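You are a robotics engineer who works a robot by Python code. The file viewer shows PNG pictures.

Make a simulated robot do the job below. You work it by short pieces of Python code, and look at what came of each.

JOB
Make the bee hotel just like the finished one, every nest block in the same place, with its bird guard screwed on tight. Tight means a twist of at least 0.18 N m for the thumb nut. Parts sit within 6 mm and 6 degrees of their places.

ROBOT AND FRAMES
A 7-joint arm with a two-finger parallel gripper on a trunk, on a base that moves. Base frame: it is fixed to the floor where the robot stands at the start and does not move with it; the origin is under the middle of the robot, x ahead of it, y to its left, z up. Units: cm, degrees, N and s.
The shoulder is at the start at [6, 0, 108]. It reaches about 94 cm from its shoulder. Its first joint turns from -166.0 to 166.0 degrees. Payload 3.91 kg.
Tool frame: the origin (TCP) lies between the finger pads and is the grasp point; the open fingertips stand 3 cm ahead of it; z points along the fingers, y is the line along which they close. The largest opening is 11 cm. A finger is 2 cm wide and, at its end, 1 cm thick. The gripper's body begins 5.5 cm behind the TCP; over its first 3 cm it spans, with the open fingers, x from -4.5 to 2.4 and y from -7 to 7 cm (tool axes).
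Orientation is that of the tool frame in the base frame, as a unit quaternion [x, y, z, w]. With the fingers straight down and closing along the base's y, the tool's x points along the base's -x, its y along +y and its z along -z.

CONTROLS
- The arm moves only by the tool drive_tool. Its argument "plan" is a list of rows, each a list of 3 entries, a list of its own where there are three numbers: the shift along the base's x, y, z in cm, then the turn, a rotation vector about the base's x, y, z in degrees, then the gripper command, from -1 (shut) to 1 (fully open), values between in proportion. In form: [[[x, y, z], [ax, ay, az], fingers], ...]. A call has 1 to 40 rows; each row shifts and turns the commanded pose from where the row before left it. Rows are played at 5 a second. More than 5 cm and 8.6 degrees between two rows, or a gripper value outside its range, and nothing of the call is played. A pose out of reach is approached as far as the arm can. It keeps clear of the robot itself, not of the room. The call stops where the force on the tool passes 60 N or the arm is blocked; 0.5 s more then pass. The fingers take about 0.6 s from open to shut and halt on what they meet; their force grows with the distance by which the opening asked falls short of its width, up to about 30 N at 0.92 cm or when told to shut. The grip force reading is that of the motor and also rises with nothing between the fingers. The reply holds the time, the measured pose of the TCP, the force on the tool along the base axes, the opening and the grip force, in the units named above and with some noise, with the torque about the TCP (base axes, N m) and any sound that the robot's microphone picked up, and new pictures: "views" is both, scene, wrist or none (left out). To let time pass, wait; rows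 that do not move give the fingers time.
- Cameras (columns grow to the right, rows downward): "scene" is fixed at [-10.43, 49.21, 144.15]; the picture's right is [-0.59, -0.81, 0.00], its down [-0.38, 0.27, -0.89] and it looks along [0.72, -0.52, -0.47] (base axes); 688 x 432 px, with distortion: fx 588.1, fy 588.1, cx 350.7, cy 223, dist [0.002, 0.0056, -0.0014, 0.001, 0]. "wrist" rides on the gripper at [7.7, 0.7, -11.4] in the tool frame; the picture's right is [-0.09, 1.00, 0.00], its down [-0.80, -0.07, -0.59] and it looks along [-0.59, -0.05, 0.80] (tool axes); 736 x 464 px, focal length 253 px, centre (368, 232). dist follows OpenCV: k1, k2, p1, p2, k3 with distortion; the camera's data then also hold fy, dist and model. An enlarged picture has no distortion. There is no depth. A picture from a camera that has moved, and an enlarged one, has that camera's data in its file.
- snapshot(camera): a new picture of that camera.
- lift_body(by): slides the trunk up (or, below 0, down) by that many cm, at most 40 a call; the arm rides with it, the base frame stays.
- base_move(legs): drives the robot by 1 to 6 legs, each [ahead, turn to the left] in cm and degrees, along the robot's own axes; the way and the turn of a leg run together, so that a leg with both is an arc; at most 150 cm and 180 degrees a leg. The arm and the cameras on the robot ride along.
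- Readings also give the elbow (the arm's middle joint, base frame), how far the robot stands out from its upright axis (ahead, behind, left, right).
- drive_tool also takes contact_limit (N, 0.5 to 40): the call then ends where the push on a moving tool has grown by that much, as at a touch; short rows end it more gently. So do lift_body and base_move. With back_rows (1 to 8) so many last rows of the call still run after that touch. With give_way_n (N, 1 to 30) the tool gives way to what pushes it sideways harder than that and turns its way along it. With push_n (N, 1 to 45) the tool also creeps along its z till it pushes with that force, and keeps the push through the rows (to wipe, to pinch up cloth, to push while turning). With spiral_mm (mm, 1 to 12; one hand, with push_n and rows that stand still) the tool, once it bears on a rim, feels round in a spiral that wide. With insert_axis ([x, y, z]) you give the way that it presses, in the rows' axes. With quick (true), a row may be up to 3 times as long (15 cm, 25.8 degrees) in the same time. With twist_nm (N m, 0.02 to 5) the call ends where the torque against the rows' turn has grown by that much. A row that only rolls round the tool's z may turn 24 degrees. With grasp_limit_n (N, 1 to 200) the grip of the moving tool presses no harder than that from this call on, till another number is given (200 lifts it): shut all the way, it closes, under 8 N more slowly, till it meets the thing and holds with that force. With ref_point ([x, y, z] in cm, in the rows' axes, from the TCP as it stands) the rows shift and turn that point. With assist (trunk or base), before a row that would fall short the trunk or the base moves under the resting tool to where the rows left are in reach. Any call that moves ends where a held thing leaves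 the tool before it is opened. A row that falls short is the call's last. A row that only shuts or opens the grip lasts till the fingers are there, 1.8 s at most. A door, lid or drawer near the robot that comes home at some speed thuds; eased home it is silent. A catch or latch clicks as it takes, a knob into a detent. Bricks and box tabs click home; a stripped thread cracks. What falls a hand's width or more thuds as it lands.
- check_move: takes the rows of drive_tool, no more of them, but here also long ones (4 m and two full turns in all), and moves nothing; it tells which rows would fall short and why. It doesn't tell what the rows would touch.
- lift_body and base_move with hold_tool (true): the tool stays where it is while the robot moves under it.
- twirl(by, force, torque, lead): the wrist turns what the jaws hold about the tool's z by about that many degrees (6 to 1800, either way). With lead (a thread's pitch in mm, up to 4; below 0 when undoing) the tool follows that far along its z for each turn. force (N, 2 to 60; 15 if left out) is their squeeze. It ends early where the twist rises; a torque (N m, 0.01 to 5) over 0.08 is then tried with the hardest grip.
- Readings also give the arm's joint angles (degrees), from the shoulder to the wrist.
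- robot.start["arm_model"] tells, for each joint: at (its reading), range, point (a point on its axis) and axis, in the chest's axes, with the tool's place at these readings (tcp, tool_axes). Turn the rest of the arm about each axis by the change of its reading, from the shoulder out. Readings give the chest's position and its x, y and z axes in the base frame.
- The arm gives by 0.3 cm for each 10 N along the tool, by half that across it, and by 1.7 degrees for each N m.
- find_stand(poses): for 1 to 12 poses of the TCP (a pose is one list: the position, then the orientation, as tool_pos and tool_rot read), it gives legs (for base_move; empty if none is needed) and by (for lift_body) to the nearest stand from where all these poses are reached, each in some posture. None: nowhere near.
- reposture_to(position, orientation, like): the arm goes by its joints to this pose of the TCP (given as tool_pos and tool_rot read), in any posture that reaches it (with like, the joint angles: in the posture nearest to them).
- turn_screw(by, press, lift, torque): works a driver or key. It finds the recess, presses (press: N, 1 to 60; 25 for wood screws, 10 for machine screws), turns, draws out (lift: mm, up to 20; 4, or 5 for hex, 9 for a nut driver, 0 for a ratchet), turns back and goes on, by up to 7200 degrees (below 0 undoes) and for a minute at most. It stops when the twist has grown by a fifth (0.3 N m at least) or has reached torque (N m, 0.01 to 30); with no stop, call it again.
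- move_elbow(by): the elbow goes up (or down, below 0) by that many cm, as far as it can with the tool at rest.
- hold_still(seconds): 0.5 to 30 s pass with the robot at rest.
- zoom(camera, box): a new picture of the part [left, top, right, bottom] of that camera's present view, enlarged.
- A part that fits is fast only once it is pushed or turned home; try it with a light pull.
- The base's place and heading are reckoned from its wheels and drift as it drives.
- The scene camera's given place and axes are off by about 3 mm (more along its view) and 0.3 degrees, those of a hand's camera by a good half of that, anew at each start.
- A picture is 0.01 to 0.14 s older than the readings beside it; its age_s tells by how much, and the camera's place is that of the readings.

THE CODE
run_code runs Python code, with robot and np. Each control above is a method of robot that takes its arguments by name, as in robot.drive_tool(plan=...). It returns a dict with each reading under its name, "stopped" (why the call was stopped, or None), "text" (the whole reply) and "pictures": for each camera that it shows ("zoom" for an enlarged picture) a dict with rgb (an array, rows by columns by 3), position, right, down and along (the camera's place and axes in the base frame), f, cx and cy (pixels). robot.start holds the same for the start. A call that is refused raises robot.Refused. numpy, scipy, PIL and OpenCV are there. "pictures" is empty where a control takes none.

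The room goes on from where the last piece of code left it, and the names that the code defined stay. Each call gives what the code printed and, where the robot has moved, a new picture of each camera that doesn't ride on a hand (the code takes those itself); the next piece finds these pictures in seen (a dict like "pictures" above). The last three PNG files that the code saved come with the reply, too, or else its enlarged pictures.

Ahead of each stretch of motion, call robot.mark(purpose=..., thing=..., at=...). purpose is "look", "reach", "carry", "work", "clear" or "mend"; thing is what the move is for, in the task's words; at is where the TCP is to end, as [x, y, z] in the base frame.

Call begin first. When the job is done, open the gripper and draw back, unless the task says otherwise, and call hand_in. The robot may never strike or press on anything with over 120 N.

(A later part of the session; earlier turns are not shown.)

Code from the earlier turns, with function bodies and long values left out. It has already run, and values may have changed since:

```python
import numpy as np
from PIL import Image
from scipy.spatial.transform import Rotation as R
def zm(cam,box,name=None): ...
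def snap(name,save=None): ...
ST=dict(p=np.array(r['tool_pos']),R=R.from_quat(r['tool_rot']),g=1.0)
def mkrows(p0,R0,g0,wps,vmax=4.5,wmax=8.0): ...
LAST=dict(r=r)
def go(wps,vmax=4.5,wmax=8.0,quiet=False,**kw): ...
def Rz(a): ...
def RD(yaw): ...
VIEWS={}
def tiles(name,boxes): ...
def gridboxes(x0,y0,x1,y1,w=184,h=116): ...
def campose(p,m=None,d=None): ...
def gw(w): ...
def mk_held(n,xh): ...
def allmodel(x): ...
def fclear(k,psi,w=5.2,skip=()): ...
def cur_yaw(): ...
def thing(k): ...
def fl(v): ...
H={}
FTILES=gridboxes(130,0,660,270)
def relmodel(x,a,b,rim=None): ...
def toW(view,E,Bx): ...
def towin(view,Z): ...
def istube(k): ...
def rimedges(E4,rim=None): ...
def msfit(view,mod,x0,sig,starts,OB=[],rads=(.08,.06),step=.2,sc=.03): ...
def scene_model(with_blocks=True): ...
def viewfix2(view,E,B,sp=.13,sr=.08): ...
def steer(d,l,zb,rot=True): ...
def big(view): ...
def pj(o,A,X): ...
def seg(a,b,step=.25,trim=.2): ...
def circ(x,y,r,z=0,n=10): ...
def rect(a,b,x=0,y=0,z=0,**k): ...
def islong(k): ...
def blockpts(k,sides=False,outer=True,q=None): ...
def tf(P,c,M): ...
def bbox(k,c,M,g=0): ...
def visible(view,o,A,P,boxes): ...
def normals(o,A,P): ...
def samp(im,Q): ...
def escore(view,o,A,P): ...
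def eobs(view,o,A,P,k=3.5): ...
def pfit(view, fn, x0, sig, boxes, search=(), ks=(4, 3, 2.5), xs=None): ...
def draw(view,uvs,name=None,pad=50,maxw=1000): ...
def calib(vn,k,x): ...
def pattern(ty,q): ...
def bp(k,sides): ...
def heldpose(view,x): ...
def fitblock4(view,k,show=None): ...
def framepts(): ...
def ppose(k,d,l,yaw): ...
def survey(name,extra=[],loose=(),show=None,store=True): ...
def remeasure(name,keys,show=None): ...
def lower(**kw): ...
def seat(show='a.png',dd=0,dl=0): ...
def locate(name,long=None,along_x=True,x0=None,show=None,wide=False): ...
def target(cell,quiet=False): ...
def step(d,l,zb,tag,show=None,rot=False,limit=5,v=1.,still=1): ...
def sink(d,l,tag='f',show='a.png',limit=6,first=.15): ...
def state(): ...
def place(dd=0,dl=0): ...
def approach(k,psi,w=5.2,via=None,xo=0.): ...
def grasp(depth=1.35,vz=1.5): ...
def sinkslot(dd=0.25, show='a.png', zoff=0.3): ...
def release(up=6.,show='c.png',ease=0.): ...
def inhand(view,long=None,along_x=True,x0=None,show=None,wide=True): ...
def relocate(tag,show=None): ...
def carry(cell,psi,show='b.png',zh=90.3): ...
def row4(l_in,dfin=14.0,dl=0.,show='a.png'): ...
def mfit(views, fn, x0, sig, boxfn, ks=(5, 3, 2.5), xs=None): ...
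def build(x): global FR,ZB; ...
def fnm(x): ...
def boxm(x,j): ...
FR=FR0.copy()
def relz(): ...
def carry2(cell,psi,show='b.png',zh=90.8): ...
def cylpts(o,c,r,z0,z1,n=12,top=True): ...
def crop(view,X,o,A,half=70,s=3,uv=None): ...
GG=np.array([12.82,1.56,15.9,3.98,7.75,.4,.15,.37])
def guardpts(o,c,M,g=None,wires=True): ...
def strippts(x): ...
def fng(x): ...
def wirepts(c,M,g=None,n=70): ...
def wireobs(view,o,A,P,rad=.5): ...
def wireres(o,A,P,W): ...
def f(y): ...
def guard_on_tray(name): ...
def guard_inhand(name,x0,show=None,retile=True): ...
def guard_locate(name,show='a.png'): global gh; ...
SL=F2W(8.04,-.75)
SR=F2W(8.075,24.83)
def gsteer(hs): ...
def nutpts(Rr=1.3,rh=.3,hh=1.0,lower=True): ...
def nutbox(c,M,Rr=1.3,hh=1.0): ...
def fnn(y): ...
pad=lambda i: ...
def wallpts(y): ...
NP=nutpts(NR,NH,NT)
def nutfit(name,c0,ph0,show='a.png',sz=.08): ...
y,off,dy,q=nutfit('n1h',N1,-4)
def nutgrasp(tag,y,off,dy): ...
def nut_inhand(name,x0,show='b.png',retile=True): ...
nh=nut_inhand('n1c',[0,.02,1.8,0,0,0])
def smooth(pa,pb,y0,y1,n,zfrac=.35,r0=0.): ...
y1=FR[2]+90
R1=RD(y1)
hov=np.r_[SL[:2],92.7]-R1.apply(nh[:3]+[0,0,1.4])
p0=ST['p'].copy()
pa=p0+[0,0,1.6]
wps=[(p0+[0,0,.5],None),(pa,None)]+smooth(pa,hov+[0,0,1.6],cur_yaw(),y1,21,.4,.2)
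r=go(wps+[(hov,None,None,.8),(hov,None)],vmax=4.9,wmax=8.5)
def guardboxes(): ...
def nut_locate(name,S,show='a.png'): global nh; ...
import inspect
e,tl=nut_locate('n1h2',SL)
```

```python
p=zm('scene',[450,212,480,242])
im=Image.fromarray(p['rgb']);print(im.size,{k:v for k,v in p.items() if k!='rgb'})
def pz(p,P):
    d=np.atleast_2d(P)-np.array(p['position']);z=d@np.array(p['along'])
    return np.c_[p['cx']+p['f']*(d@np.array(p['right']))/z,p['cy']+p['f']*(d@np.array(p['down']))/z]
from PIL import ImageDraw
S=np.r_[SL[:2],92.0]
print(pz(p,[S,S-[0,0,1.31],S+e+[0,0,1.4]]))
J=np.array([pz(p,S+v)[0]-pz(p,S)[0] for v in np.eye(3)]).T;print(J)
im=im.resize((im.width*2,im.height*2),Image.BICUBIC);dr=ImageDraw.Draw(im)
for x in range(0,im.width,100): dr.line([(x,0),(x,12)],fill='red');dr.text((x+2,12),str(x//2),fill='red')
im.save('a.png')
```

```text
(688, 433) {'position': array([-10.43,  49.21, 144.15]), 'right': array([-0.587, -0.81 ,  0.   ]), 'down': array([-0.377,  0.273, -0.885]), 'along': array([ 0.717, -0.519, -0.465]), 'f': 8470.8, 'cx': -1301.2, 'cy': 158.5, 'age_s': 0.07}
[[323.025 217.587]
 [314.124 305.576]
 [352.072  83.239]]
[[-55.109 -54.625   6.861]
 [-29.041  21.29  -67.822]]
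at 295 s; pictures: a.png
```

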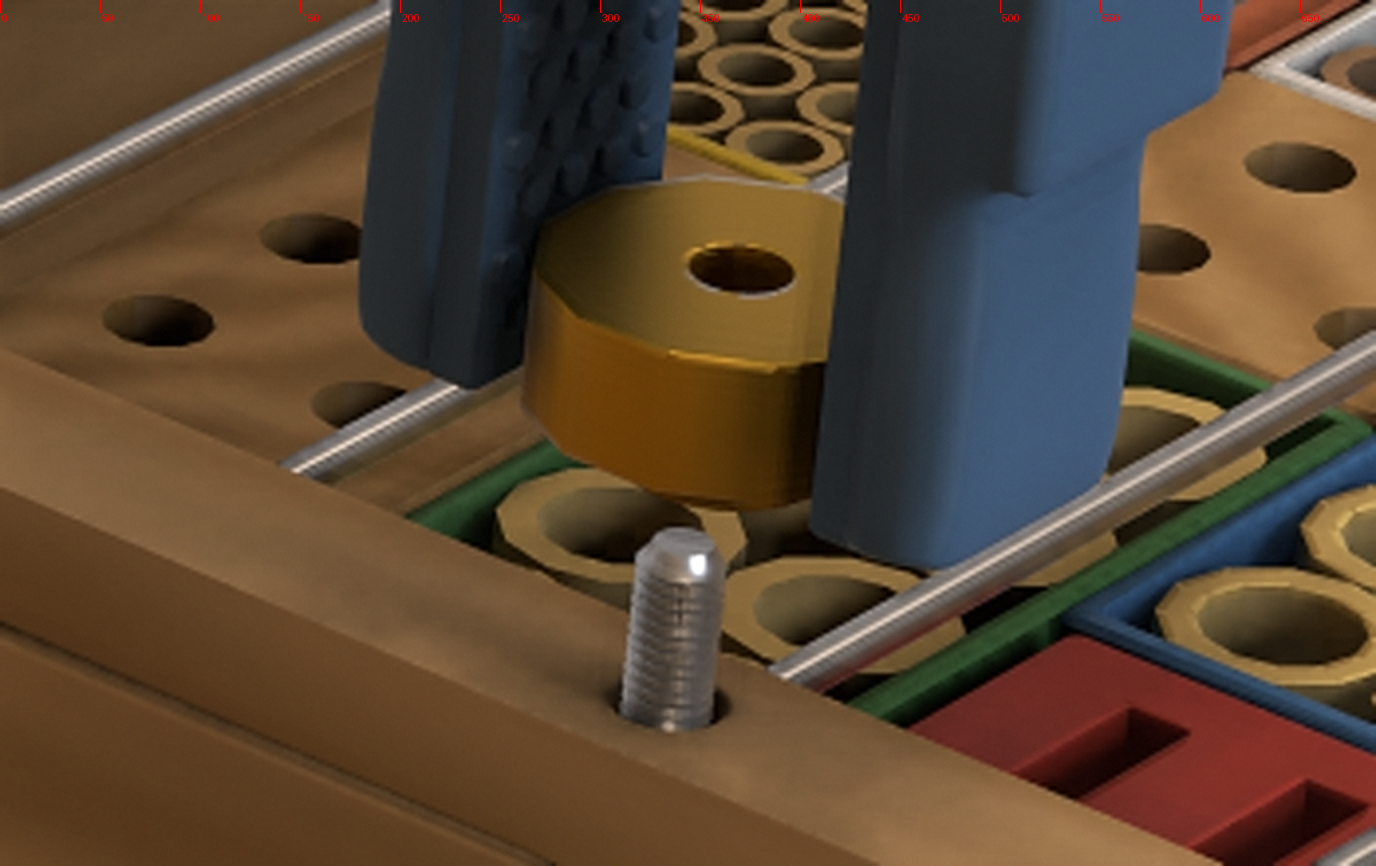

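```python
robot.mark(purpose='carry',thing='thumb nut',at=[56.05,-25.06,95.3])
p0=ST['p'].copy()
r=go([(p0+[0.066,0.22,-0.36],None,None,.25),(p0+[0.066,0.22,-0.36],None)])
e,tl=nut_locate('n1h3',SL,'b.png')
p=zm('scene',[450,212,480,242]);Image.fromarray(p['rgb']).resize((1376,866),Image.BICUBIC).save('a.png')
print(pz(p,[S,S-[0,0,1.31],S+e+[0,0,1.4]])*2)
```

```text
t 295.3 stop None pos [56.11, -25.05, 95.56] err [-0.073 -0.111 -0.044] rerr [ 0.012 -0.162 -0.165] F [0.2, -0.4, -0.5] w 2.51 23.7 J [11.0, 21.0, -18.6, 124.6, 11.5, 35.8, -137.1]
n1h3 nut in hand [-0.032  0.011  2.047 -0.138 -0.371 -1.024] 65 0.95
  n1h3 fix [-0.097 -0.208 -0.017] 806 0.84 {'woodR': ([2.0, 4.04, 0.02], [-0.03, 0.05, 0.05])}
  nut bottom - stud [0.01  0.061 0.209] tilt [ 0.453 -0.035]
[[646.051 435.175]
 [628.249 611.151]
 [660.425 218.307]]
at 295 s; pictures: scene, b.png, a.png
```

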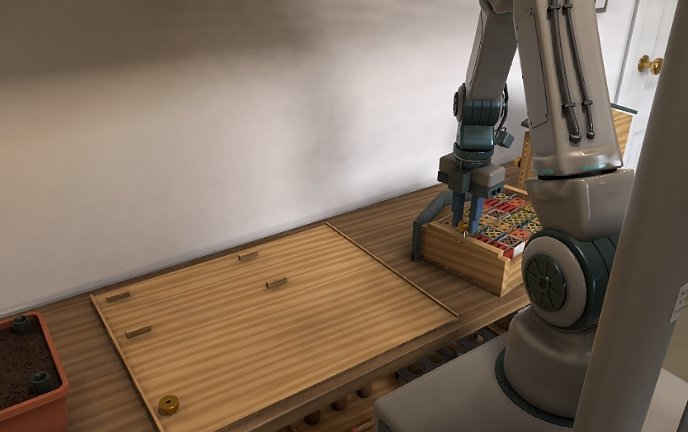

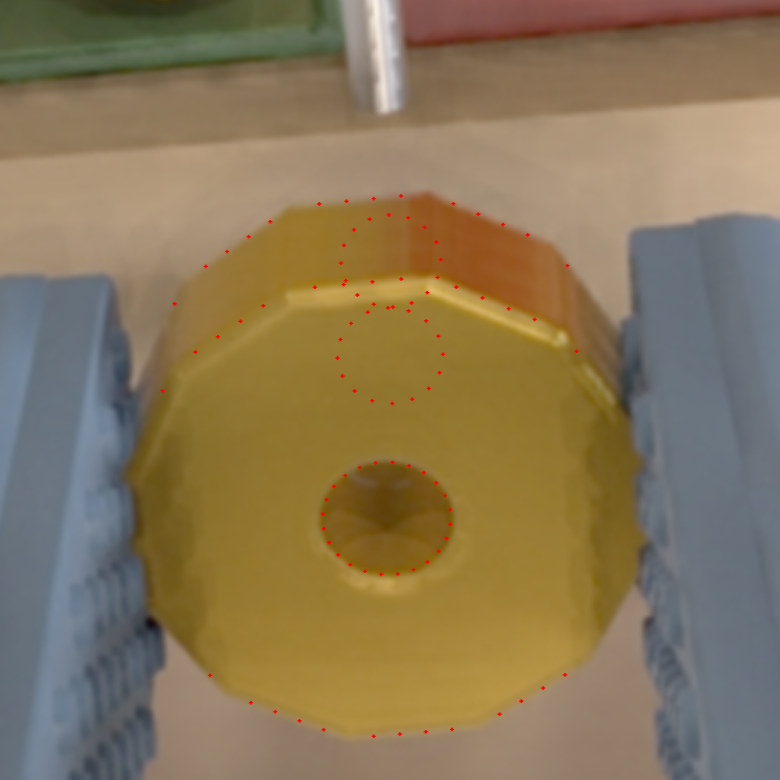

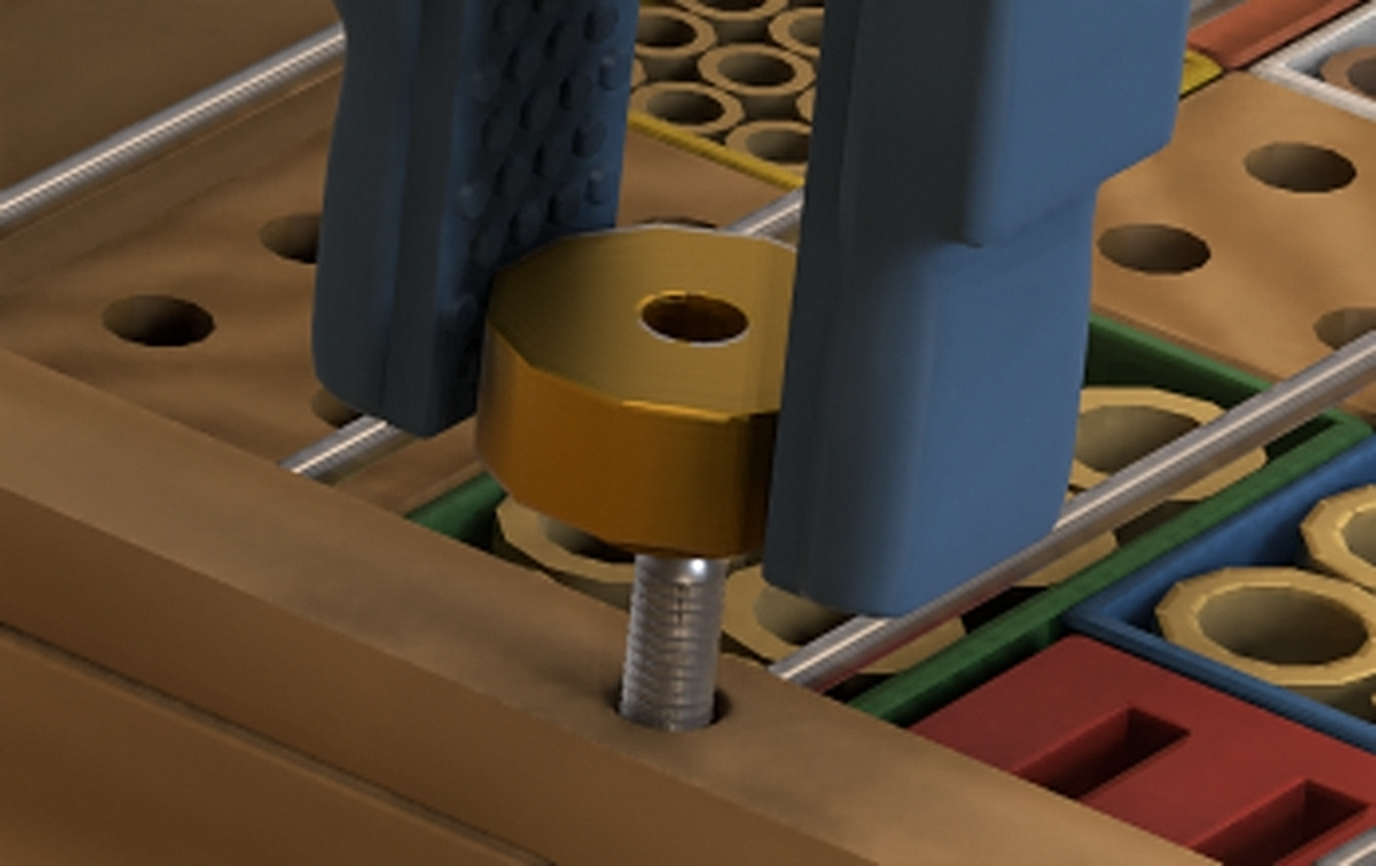

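```python
robot.mark(purpose='carry',thing='thumb nut',at=[56.1,-25.1,95.1])
p0=ST['p'].copy();pc0=p0.copy()
r=go([(p0+[-0.01,-0.07,-0.15],None,None,.2),(p0+[-0.01,-0.07,-0.85],None,None,.07)],contact_limit=3)
print(r['text'])
e,tl=nut_locate('n1h4',SL,'b.png')
p=zm('scene',[450,212,480,242]);Image.fromarray(p['rgb']).resize((1376,866),Image.BICUBIC).save('a.png')
print(pz(p,[S,S-[0,0,1.31],S+e+[0,0,1.4]])*2)
```

```text
t 297.9 stop None pos [56.11, -25.13, 94.69] err [-0.063 -0.121 -0.064] rerr [ 0.087 -0.075 -0.165] F [-1.7, -0.8, -0.5] w 2.46 18.2 J [11.5, 22.2, -18.2, 124.7, 12.0, 34.6, -137.6]
time_s: 297.9
tool_pos: [56.11, -25.13, 94.69]
tool_rot: [0.757, -0.654, 0.0, -0.001]
wrist_force: [-1.7, -0.8, -0.5]
torque: [-0.02, 0.07, -0.02]
grip_width: 2.46
gripper_force: 18.2
joint angles: [11.5, 22.2, -18.2, 124.7, 12.0, 34.6, -137.6]
elbow: [37.65, -11.1, 141.85]
joints allow a turn about the tool's z of: [360.0, -100.0]
trunk travel left (down, up): [-52.5, 8.5]
robot x, y, heading: [14.62, -6.26, -1.1]
stands out: [47.6, 25.0, 25.8, 28.5]
chest position: [14.68, -6.25, 108.01]
chest axes: [[0.9999, -0.0153, 0.0001], [0.0153, 0.9999, 0.0001], [-0.0001, -0.0001, 1.0]]
n1h4 nut in hand [-0.059  0.012  2.032 -0.04  -0.591 -3.38 ] 64 0.89
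  n1h4 fix [-0.032 -0.096  0.041] 804 0.82 {'woodR': ([2.0, 4.04, -0.0], [-0.03, 0.05, 0.03])}
  nut bottom - stud [-0.004  0.017 -0.646] tilt [0.687 0.053]
[[646.051 435.175]
 [628.249 611.151]
 [655.02  333.945]]
at 298 s; pictures: scene, b.png, a.png
```

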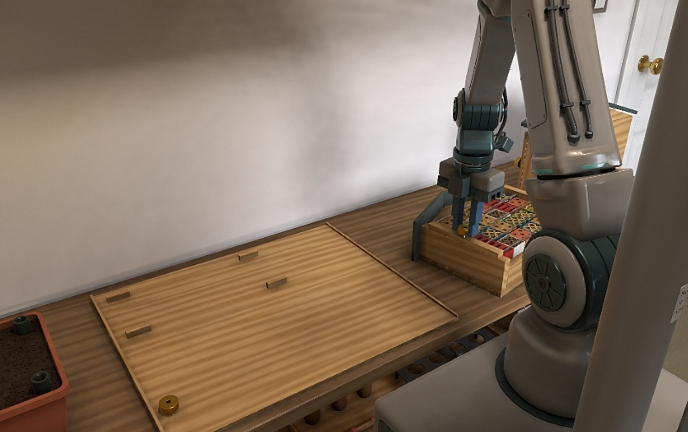

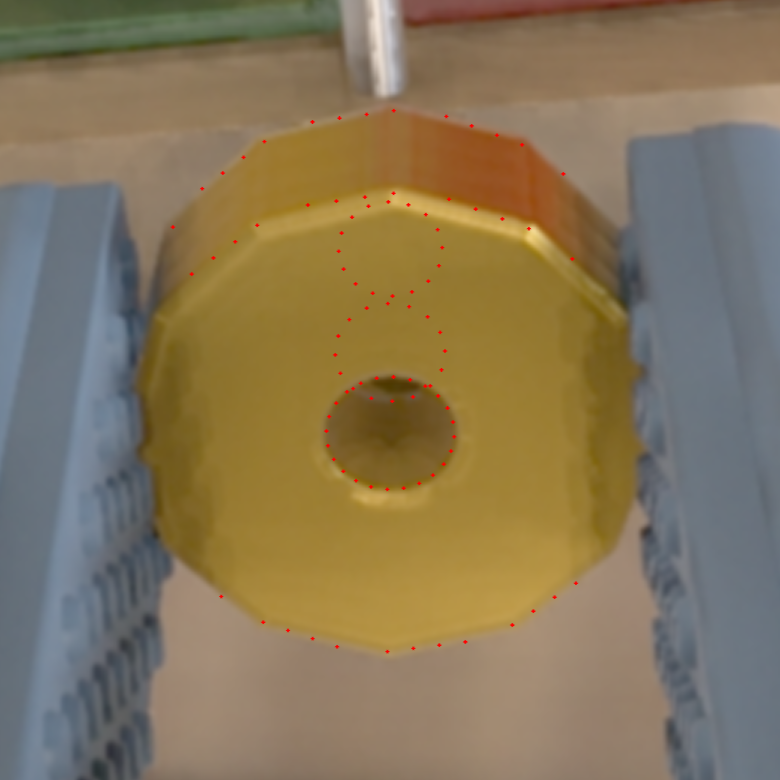

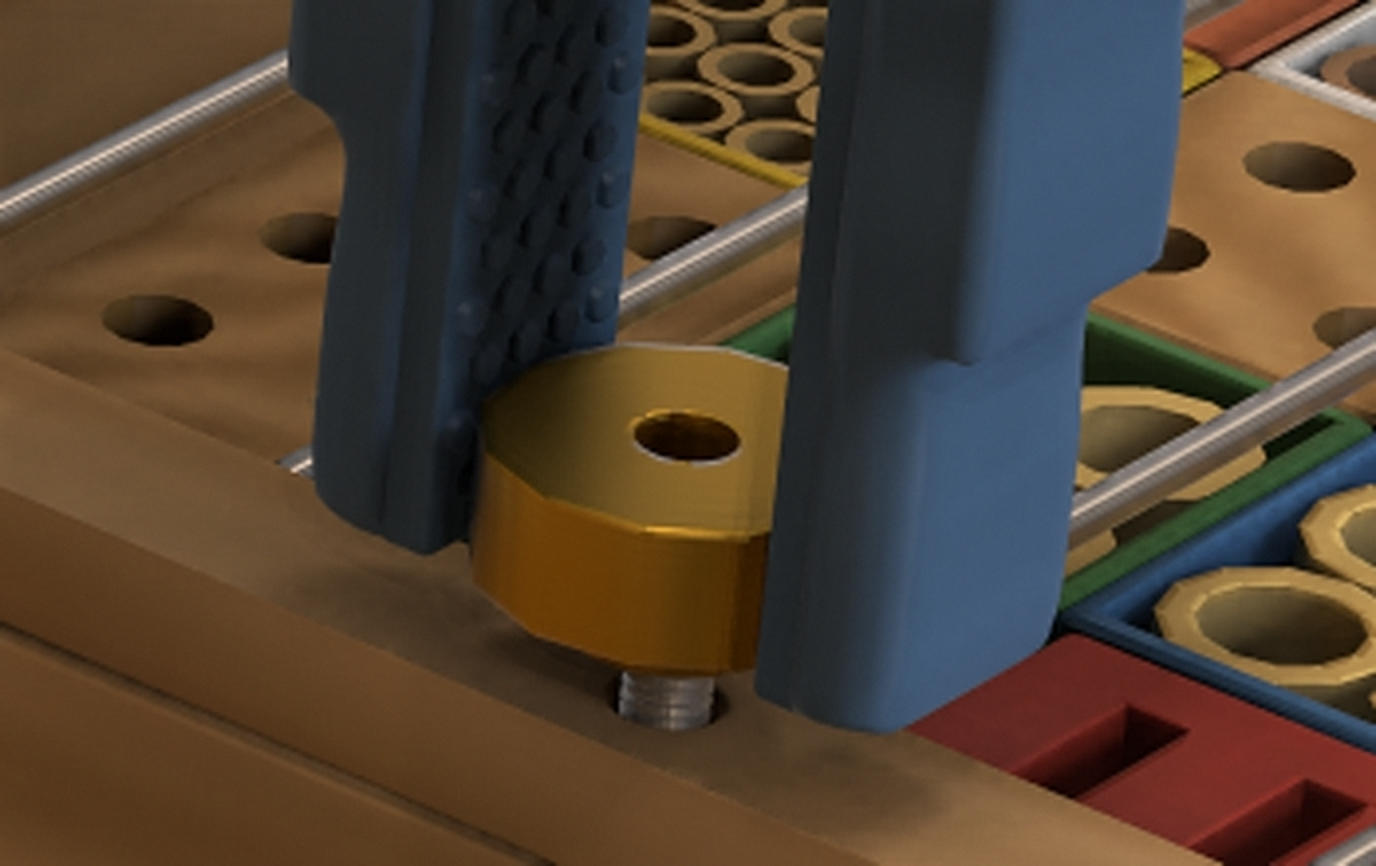

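```python
p0=ST['p'].copy()
r=go([(p0+[-0.03,0,-0.45],None,None,.06)],contact_limit=3)
print(r['text'])
p=zm('scene',[450,212,480,242]);Image.fromarray(p['rgb']).resize((1376,866),Image.BICUBIC).save('a.png')
e,tl=nut_locate('n1h5',SL,'b.png')
```

```text
t 299.1 stop stopped in row 3: the force on the tool changed by as much as was asked; the commanded pose now lies on the row's line, as far along as the tool got pos [56.16, -25.22, 94.52] err [0. 0. 0.] rerr [0. 0. 0.] F [-1.0, 0.2, -2.3] w 2.46 17.6 J [11.7, 22.4, -18.0, 124.8, 12.2, 34.3, -137.8]
time_s: 299.1
tool_pos: [56.16, -25.22, 94.52]
tool_rot: [0.757, -0.654, 0.0, -0.001]
wrist_force: [-1.0, 0.2, -2.3]
torque: [0.0, 0.0, 0.01]
grip_width: 2.46
gripper_force: 17.6
joint angles: [11.7, 22.4, -18.0, 124.8, 12.2, 34.3, -137.8]
elbow: [38.11, -11.35, 141.9]
joints allow a turn about the tool's z of: [360.0, -100.0]
trunk travel left (down, up): [-52.5, 8.5]
robot x, y, heading: [14.62, -6.26, -1.1]
stands out: [47.6, 25.0, 25.8, 28.5]
chest position: [14.69, -6.26, 108.01]
chest axes: [[0.9999, -0.0151, 0.0], [0.0151, 0.9999, 0.0001], [0.0, -0.0001, 1.0]]
stopped in row 3: the force on the tool changed by as much as was asked; the commanded pose now lies on the row's line, as far along as the tool got
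n1h5 nut in hand [-0.071  0.015  2.055  0.049 -0.594 -5.262] 63 0.9
  n1h5 fix [-0.019 -0.055 -0.018] 802 0.82 {'woodR': ([2.0, 4.04, -0.03], [-0.03, 0.06, 0.0])}
  nut bottom - stud [-0.045  0.014 -0.833] tilt [ 0.61  -0.167]
at 299 s; pictures: scene, a.png, b.png
```

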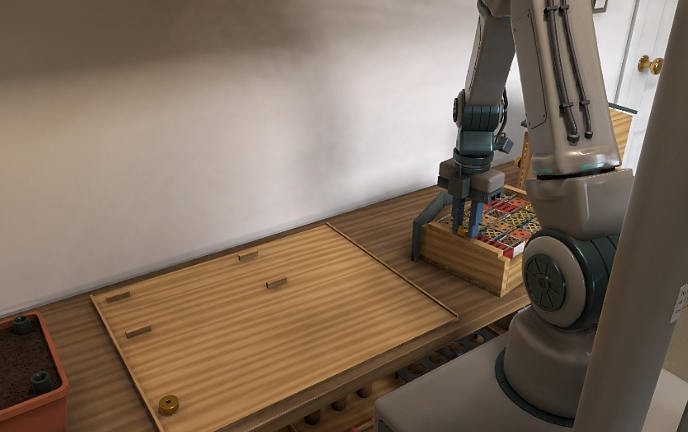

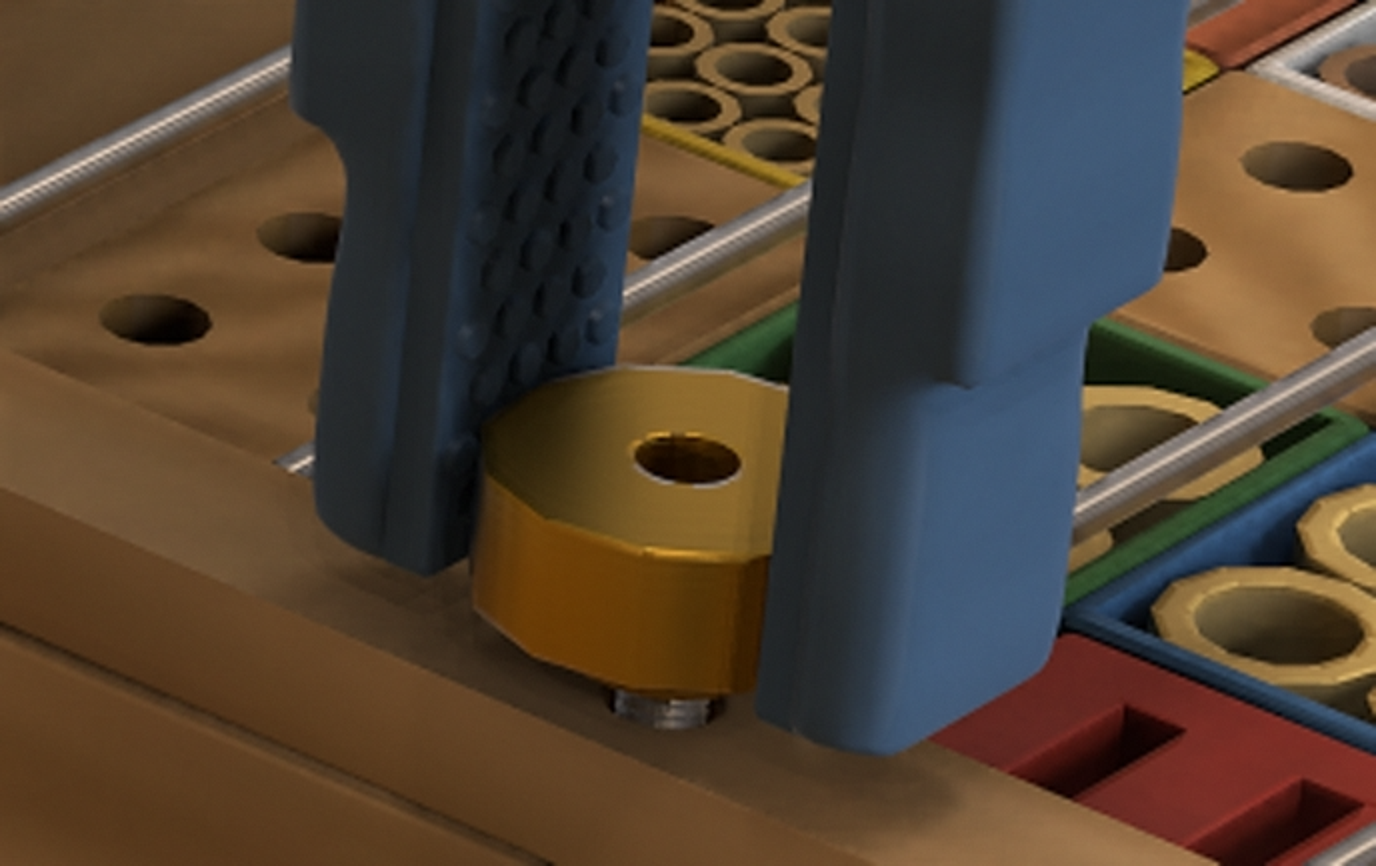

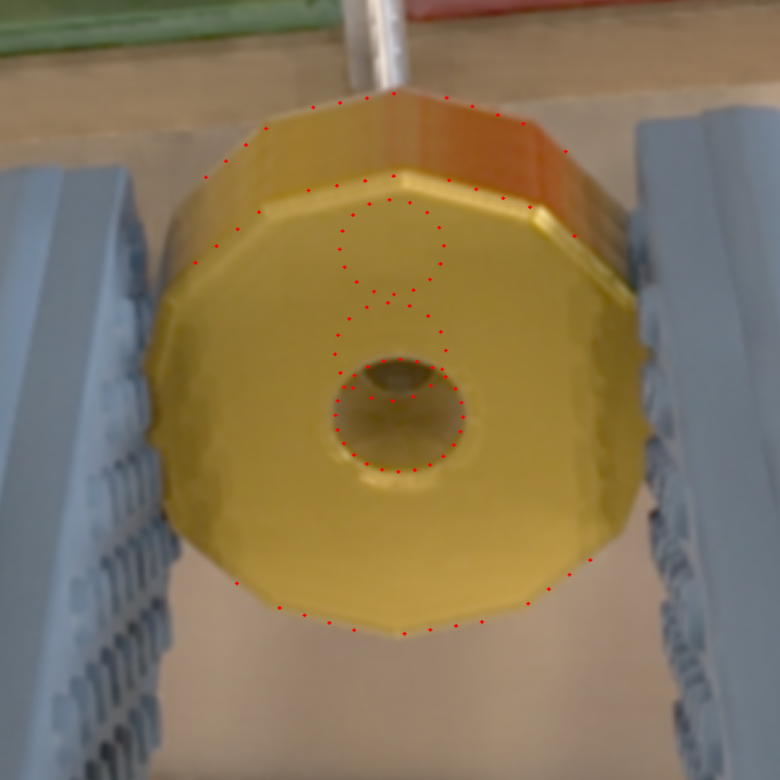

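```python
def sync(r,g=None):
    LAST['r']=r;ST['p']=np.array(r['tool_pos']);ST['R']=R.from_quat(r['tool_rot']);ST['g']=gw(r['grip_width']) if g is None else g
robot.mark(purpose='work',thing='thumb nut',at=[56.15,-25.2,94.3])
r=robot.twirl(by=720,force=15,torque=0.28,lead=1.0);sync(r)
print(r['text'],cur_yaw())
p=zm('scene',[450,212,480,242]);Image.fromarray(p['rgb']).resize((1376,866),Image.BICUBIC).save('a.png')
zm('wrist',[300,140,440,240],'b.png')
```

```text
time_s: 335.4
tool_pos: [56.06, -25.09, 94.31]
tool_rot: [0.657, 0.754, 0.0, 0.003]
wrist_force: [0.5, 0.4, 0.1]
mean force: [-0.37, 0.02, 0.01]
torque: [0.01, 0.0, 0.01]
grip_width: 3.86
gripper_force: 0.1
joint angles: [-5.5, 26.5, -38.5, 125.0, 27.7, 36.7, 28.5]
elbow: [40.8, -6.93, 140.84]
trunk travel left (down, up): [-52.5, 8.5]
robot x, y, heading: [14.62, -6.26, -1.1]
stands out: [47.5, 25.0, 25.8, 25.8]
chest position: [14.69, -6.24, 108.01]
chest axes: [[0.9999, -0.0151, 0.0], [0.0151, 0.9999, 0.0], [0.0, 0.0, 1.0]]
fingers rolled: 720.0
strokes: 5 -82.13522337649555
at 335 s; pictures: scene, a.png, b.png
```

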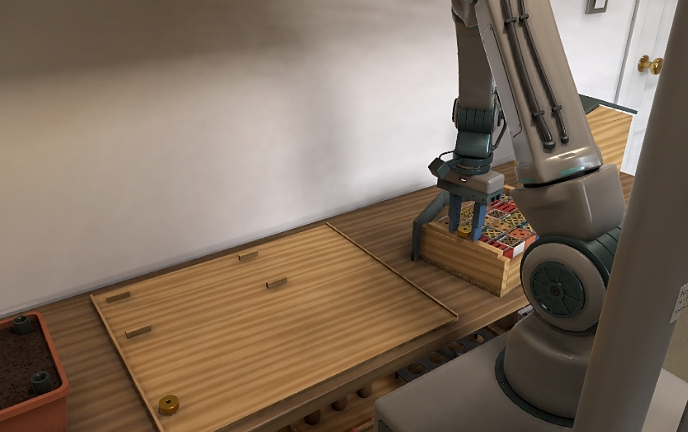

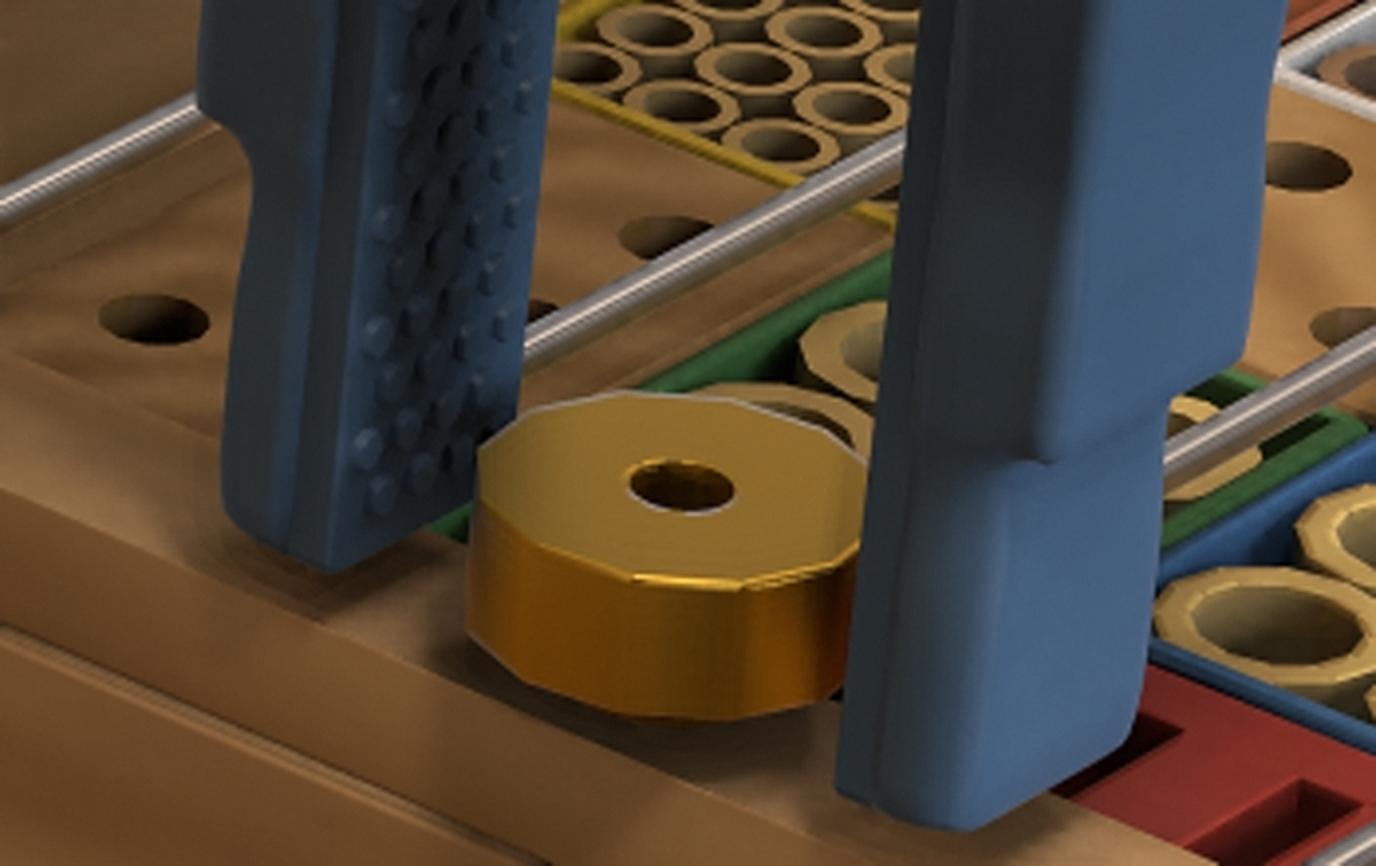

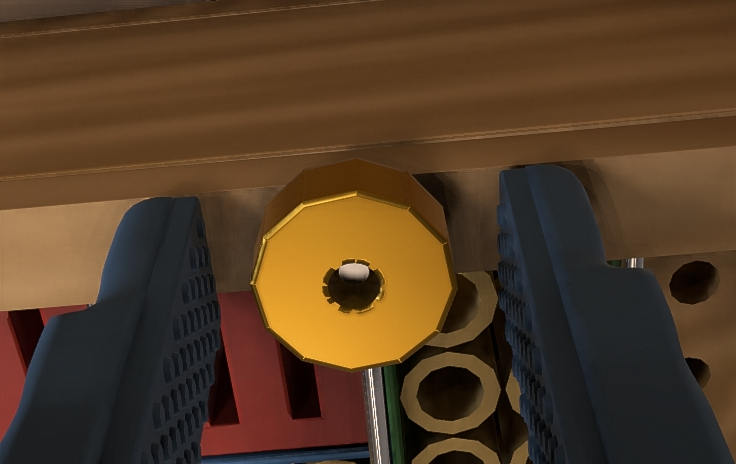

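```python
robot.mark(purpose='work',thing='thumb nut',at=[56.1,-25.15,94.0])
r=robot.twirl(by=1500,force=15,torque=0.28,lead=1.0);sync(r)
print(r['text'],cur_yaw())
p=zm('scene',[450,212,480,242]);Image.fromarray(p['rgb']).resize((1376,866),Image.BICUBIC).save('a.png')
zm('wrist',[300,140,440,240],'b.png');
```

```text
time_s: 387.7
tool_pos: [56.14, -24.98, 94.0]
tool_rot: [0.511, 0.86, 0.002, -0.001]
wrist_force: [0.1, -0.3, -0.5]
mean force: [-0.03, -0.02, -0.12]
torque: [-0.01, -0.03, -0.01]
grip_width: 3.89
gripper_force: 0.1
joint angles: [7.4, 23.8, -23.2, 124.9, 17.0, 34.3, 17.5]
elbow: [38.96, -10.14, 141.45]
trunk travel left (down, up): [-52.5, 8.5]
robot x, y, heading: [14.62, -6.26, -1.1]
stands out: [47.6, 25.0, 25.8, 25.8]
chest position: [14.69, -6.24, 108.01]
chest axes: [[0.9999, -0.0152, 0.0], [0.0152, 0.9999, 0.0], [0.0, 0.0, 1.0]]
fingers rolled: 742.0
strokes: 7
stopped: the twist at the wrist rose to the torque asked for -61.43612096552505
at 388 s; pictures: scene, a.png, b.png
```

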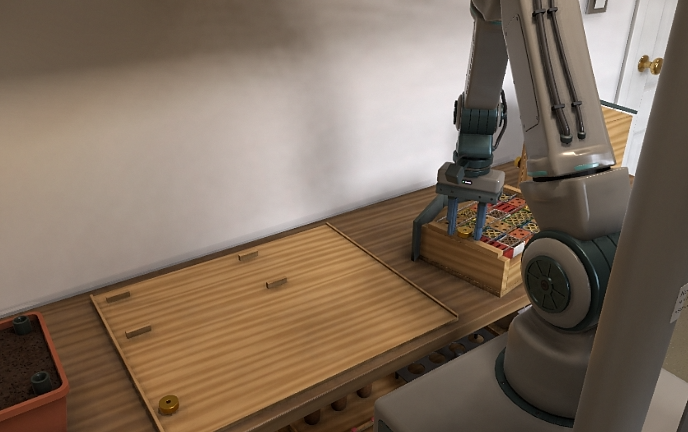

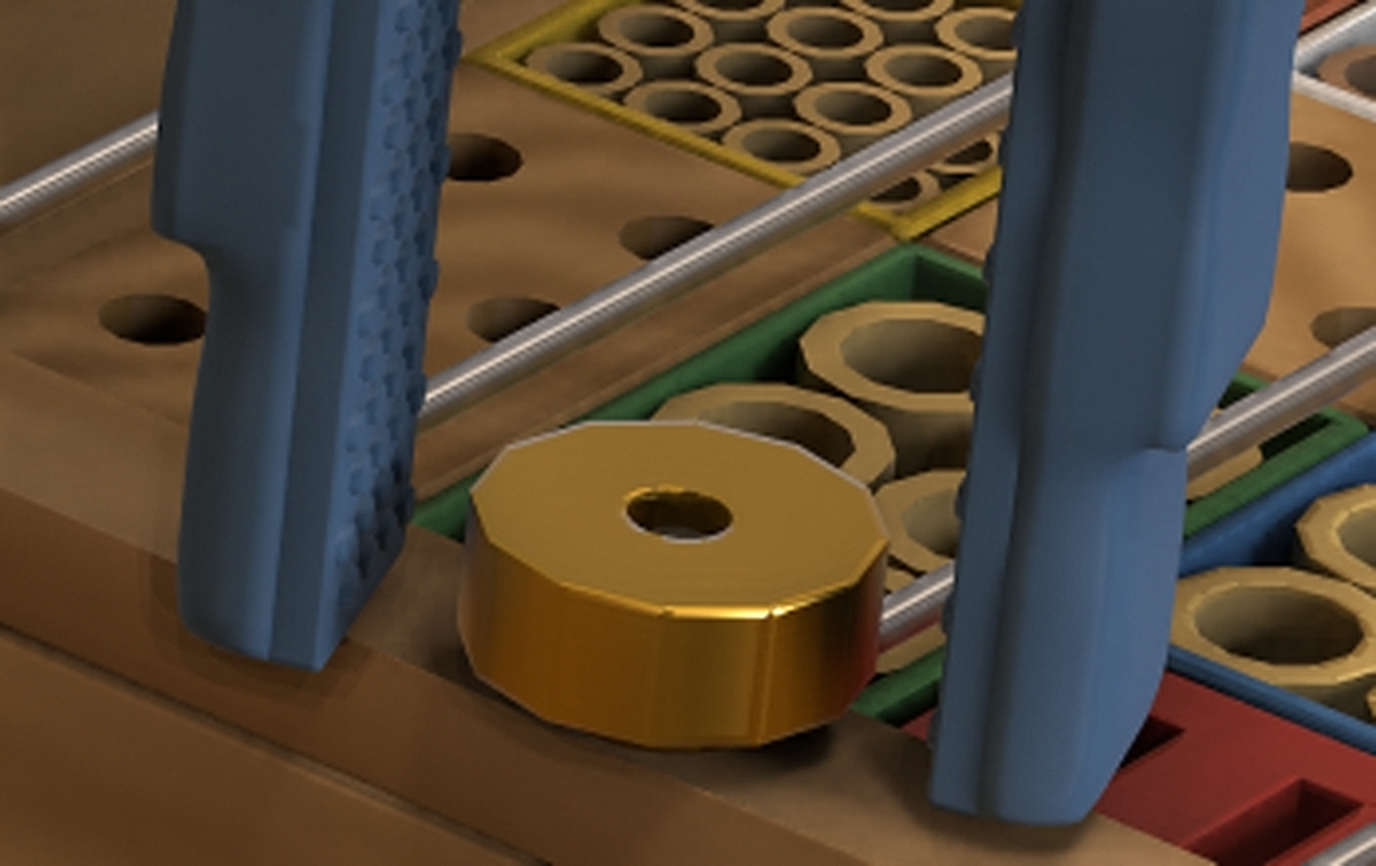

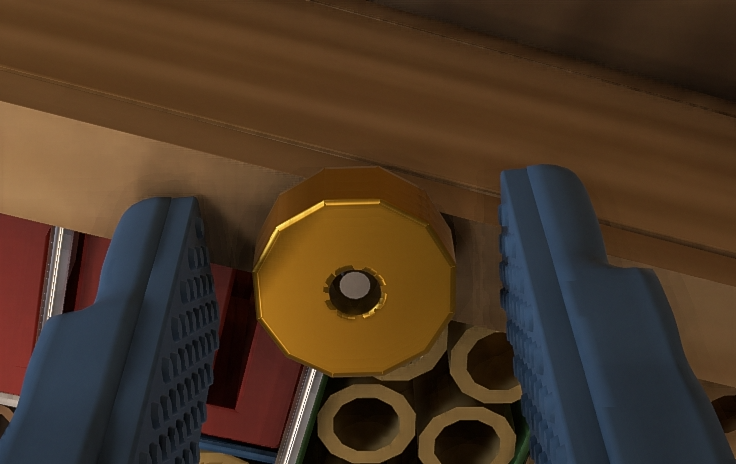

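```python
zm('scene',[400,100,580,250],'a.png')
zm('scene',[0,290,240,432],'b.png')
w=snap('wrist') if False else robot.snapshot(camera='wrist')['pictures']['wrist']
Image.fromarray(w['rgb']).resize((1472,928),Image.BICUBIC).save('c.png')
print([k for k in VIEWS])
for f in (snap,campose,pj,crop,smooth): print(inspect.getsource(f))
```

```text
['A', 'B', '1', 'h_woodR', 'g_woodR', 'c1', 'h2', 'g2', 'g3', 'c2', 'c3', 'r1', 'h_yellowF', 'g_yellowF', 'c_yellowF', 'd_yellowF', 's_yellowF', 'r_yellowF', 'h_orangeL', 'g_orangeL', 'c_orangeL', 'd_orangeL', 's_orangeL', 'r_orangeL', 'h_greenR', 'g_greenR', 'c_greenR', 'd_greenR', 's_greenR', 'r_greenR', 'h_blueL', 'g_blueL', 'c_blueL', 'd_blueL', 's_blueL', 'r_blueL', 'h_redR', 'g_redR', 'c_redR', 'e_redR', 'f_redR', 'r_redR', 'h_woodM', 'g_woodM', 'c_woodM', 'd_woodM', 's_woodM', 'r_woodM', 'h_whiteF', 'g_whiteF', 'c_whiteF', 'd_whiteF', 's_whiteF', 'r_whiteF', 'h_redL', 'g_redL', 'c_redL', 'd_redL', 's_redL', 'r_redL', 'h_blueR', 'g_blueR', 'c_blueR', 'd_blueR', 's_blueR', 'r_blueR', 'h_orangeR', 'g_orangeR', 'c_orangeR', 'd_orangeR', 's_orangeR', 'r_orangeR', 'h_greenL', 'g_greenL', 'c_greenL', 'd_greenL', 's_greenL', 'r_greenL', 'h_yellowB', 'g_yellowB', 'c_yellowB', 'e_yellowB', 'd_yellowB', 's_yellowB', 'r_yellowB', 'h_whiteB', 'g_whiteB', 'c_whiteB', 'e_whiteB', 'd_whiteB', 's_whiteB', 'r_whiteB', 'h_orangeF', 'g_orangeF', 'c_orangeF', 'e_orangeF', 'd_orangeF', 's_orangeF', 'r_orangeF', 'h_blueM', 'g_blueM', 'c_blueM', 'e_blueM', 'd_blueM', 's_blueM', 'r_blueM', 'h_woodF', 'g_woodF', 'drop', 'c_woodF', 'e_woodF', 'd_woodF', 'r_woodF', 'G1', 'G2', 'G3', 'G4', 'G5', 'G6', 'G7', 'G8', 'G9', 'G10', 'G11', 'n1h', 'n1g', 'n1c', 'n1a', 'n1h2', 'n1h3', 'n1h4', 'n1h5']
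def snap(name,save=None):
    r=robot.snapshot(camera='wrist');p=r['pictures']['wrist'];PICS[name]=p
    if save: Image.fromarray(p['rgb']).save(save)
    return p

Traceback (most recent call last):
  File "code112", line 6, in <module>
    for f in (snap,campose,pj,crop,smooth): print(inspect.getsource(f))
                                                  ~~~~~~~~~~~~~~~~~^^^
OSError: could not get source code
at 388 s; pictures: a.png, b.png, c.png
```

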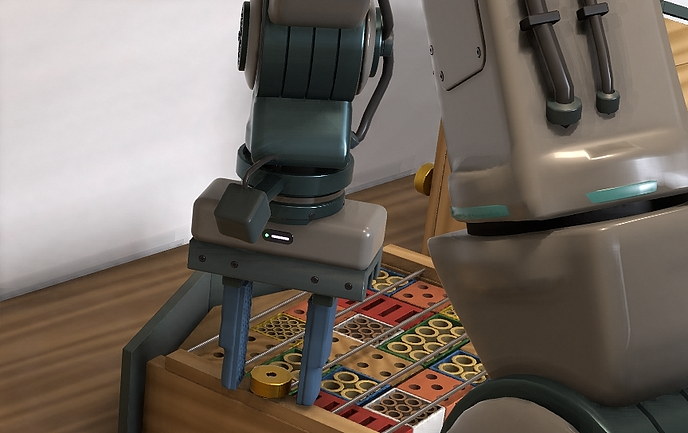

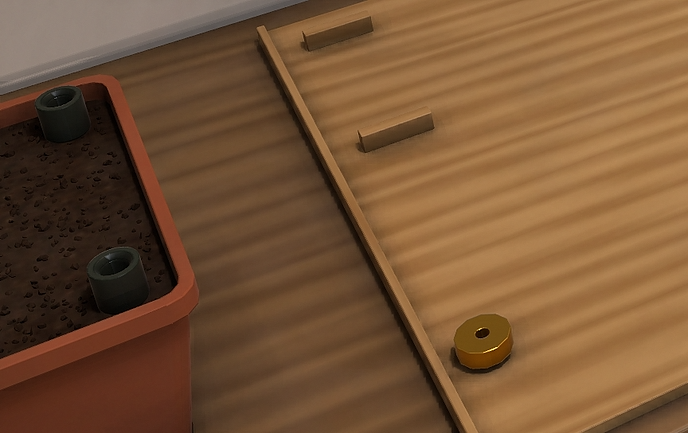

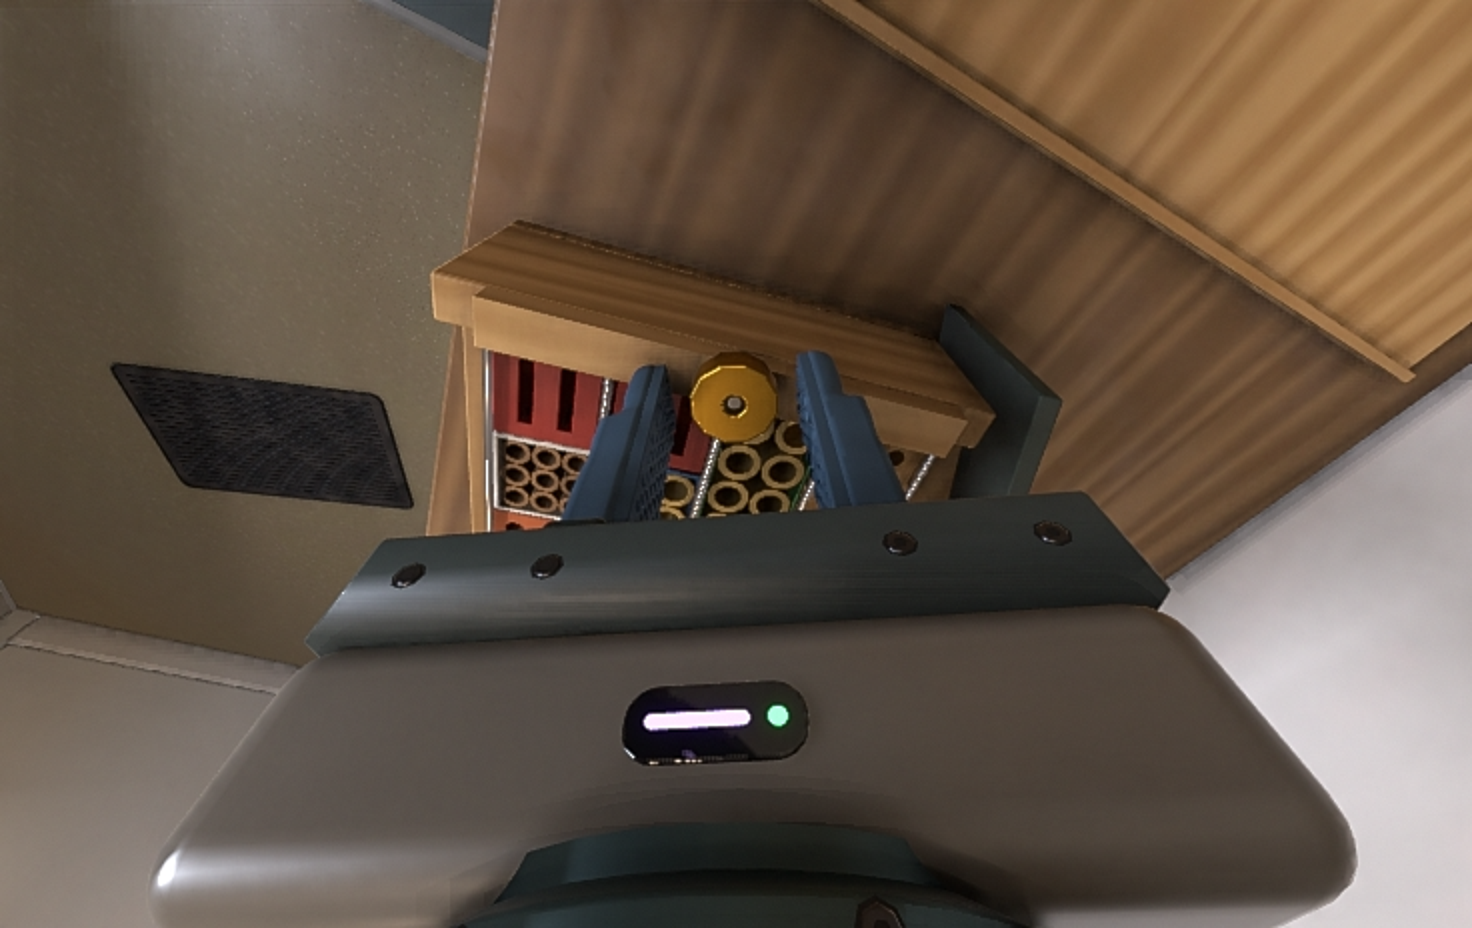

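```python
def mont(names,fn,sc=1):
    ims=[Image.fromarray(VIEWS[n]['ps'][0]['rgb']) for n in names]
    W=Image.new('RGB',(736*2,464*((len(ims)+1)//2)))
    for i,im in enumerate(ims):
        W.paste(im,(736*(i%2),464*(i//2)));ImageDraw.Draw(W).text((736*(i%2)+5,464*(i//2)+5),names[i],fill='red')
    W.save(fn)
for n in ['A','B','h_redL','h_orangeL','h_blueL','h_greenL','h_whiteB','h_whiteF','n1h','G1']:
    p=VIEWS[n]['ps'][0];print(n,np.round(p['position'],1),np.round(p['along'],2))
mont(['A','B','h_redL','h_orangeL'],'a.png');mont(['h_blueL','h_greenL','n1h','G1'],'b.png')
```

```text
A [ 58.8 -49.7 115.6] [-0.03  0.59 -0.8 ]
B [ 48.5 -33.4 113.4] [ 0.34  0.49 -0.8 ]
h_redL [ 76.   29.  105.2] [ 0.2  -0.57 -0.8 ]
h_orangeL [ 69.1  40.  105.2] [-0.08 -0.6  -0.8 ]
h_blueL [ 70.3  33.6 105.4] [ 0.58 -0.14 -0.8 ]
h_greenL [ 59.6  28.3 104.9] [ 0.59 -0.11 -0.8 ]
h_whiteB [ 77.1  17.2 105.1] [ 0.59 -0.05 -0.8 ]
h_whiteF [ 53.   12.8 105. ] [-0.09 -0.59 -0.8 ]
n1h [ 78.2  -0.1 100.3] [ 0.59 -0.1  -0.8 ]
G1 [ 74.    8.6 109.8] [-0.06 -0.59 -0.8 ]
at 388 s; pictures: a.png, b.png
```

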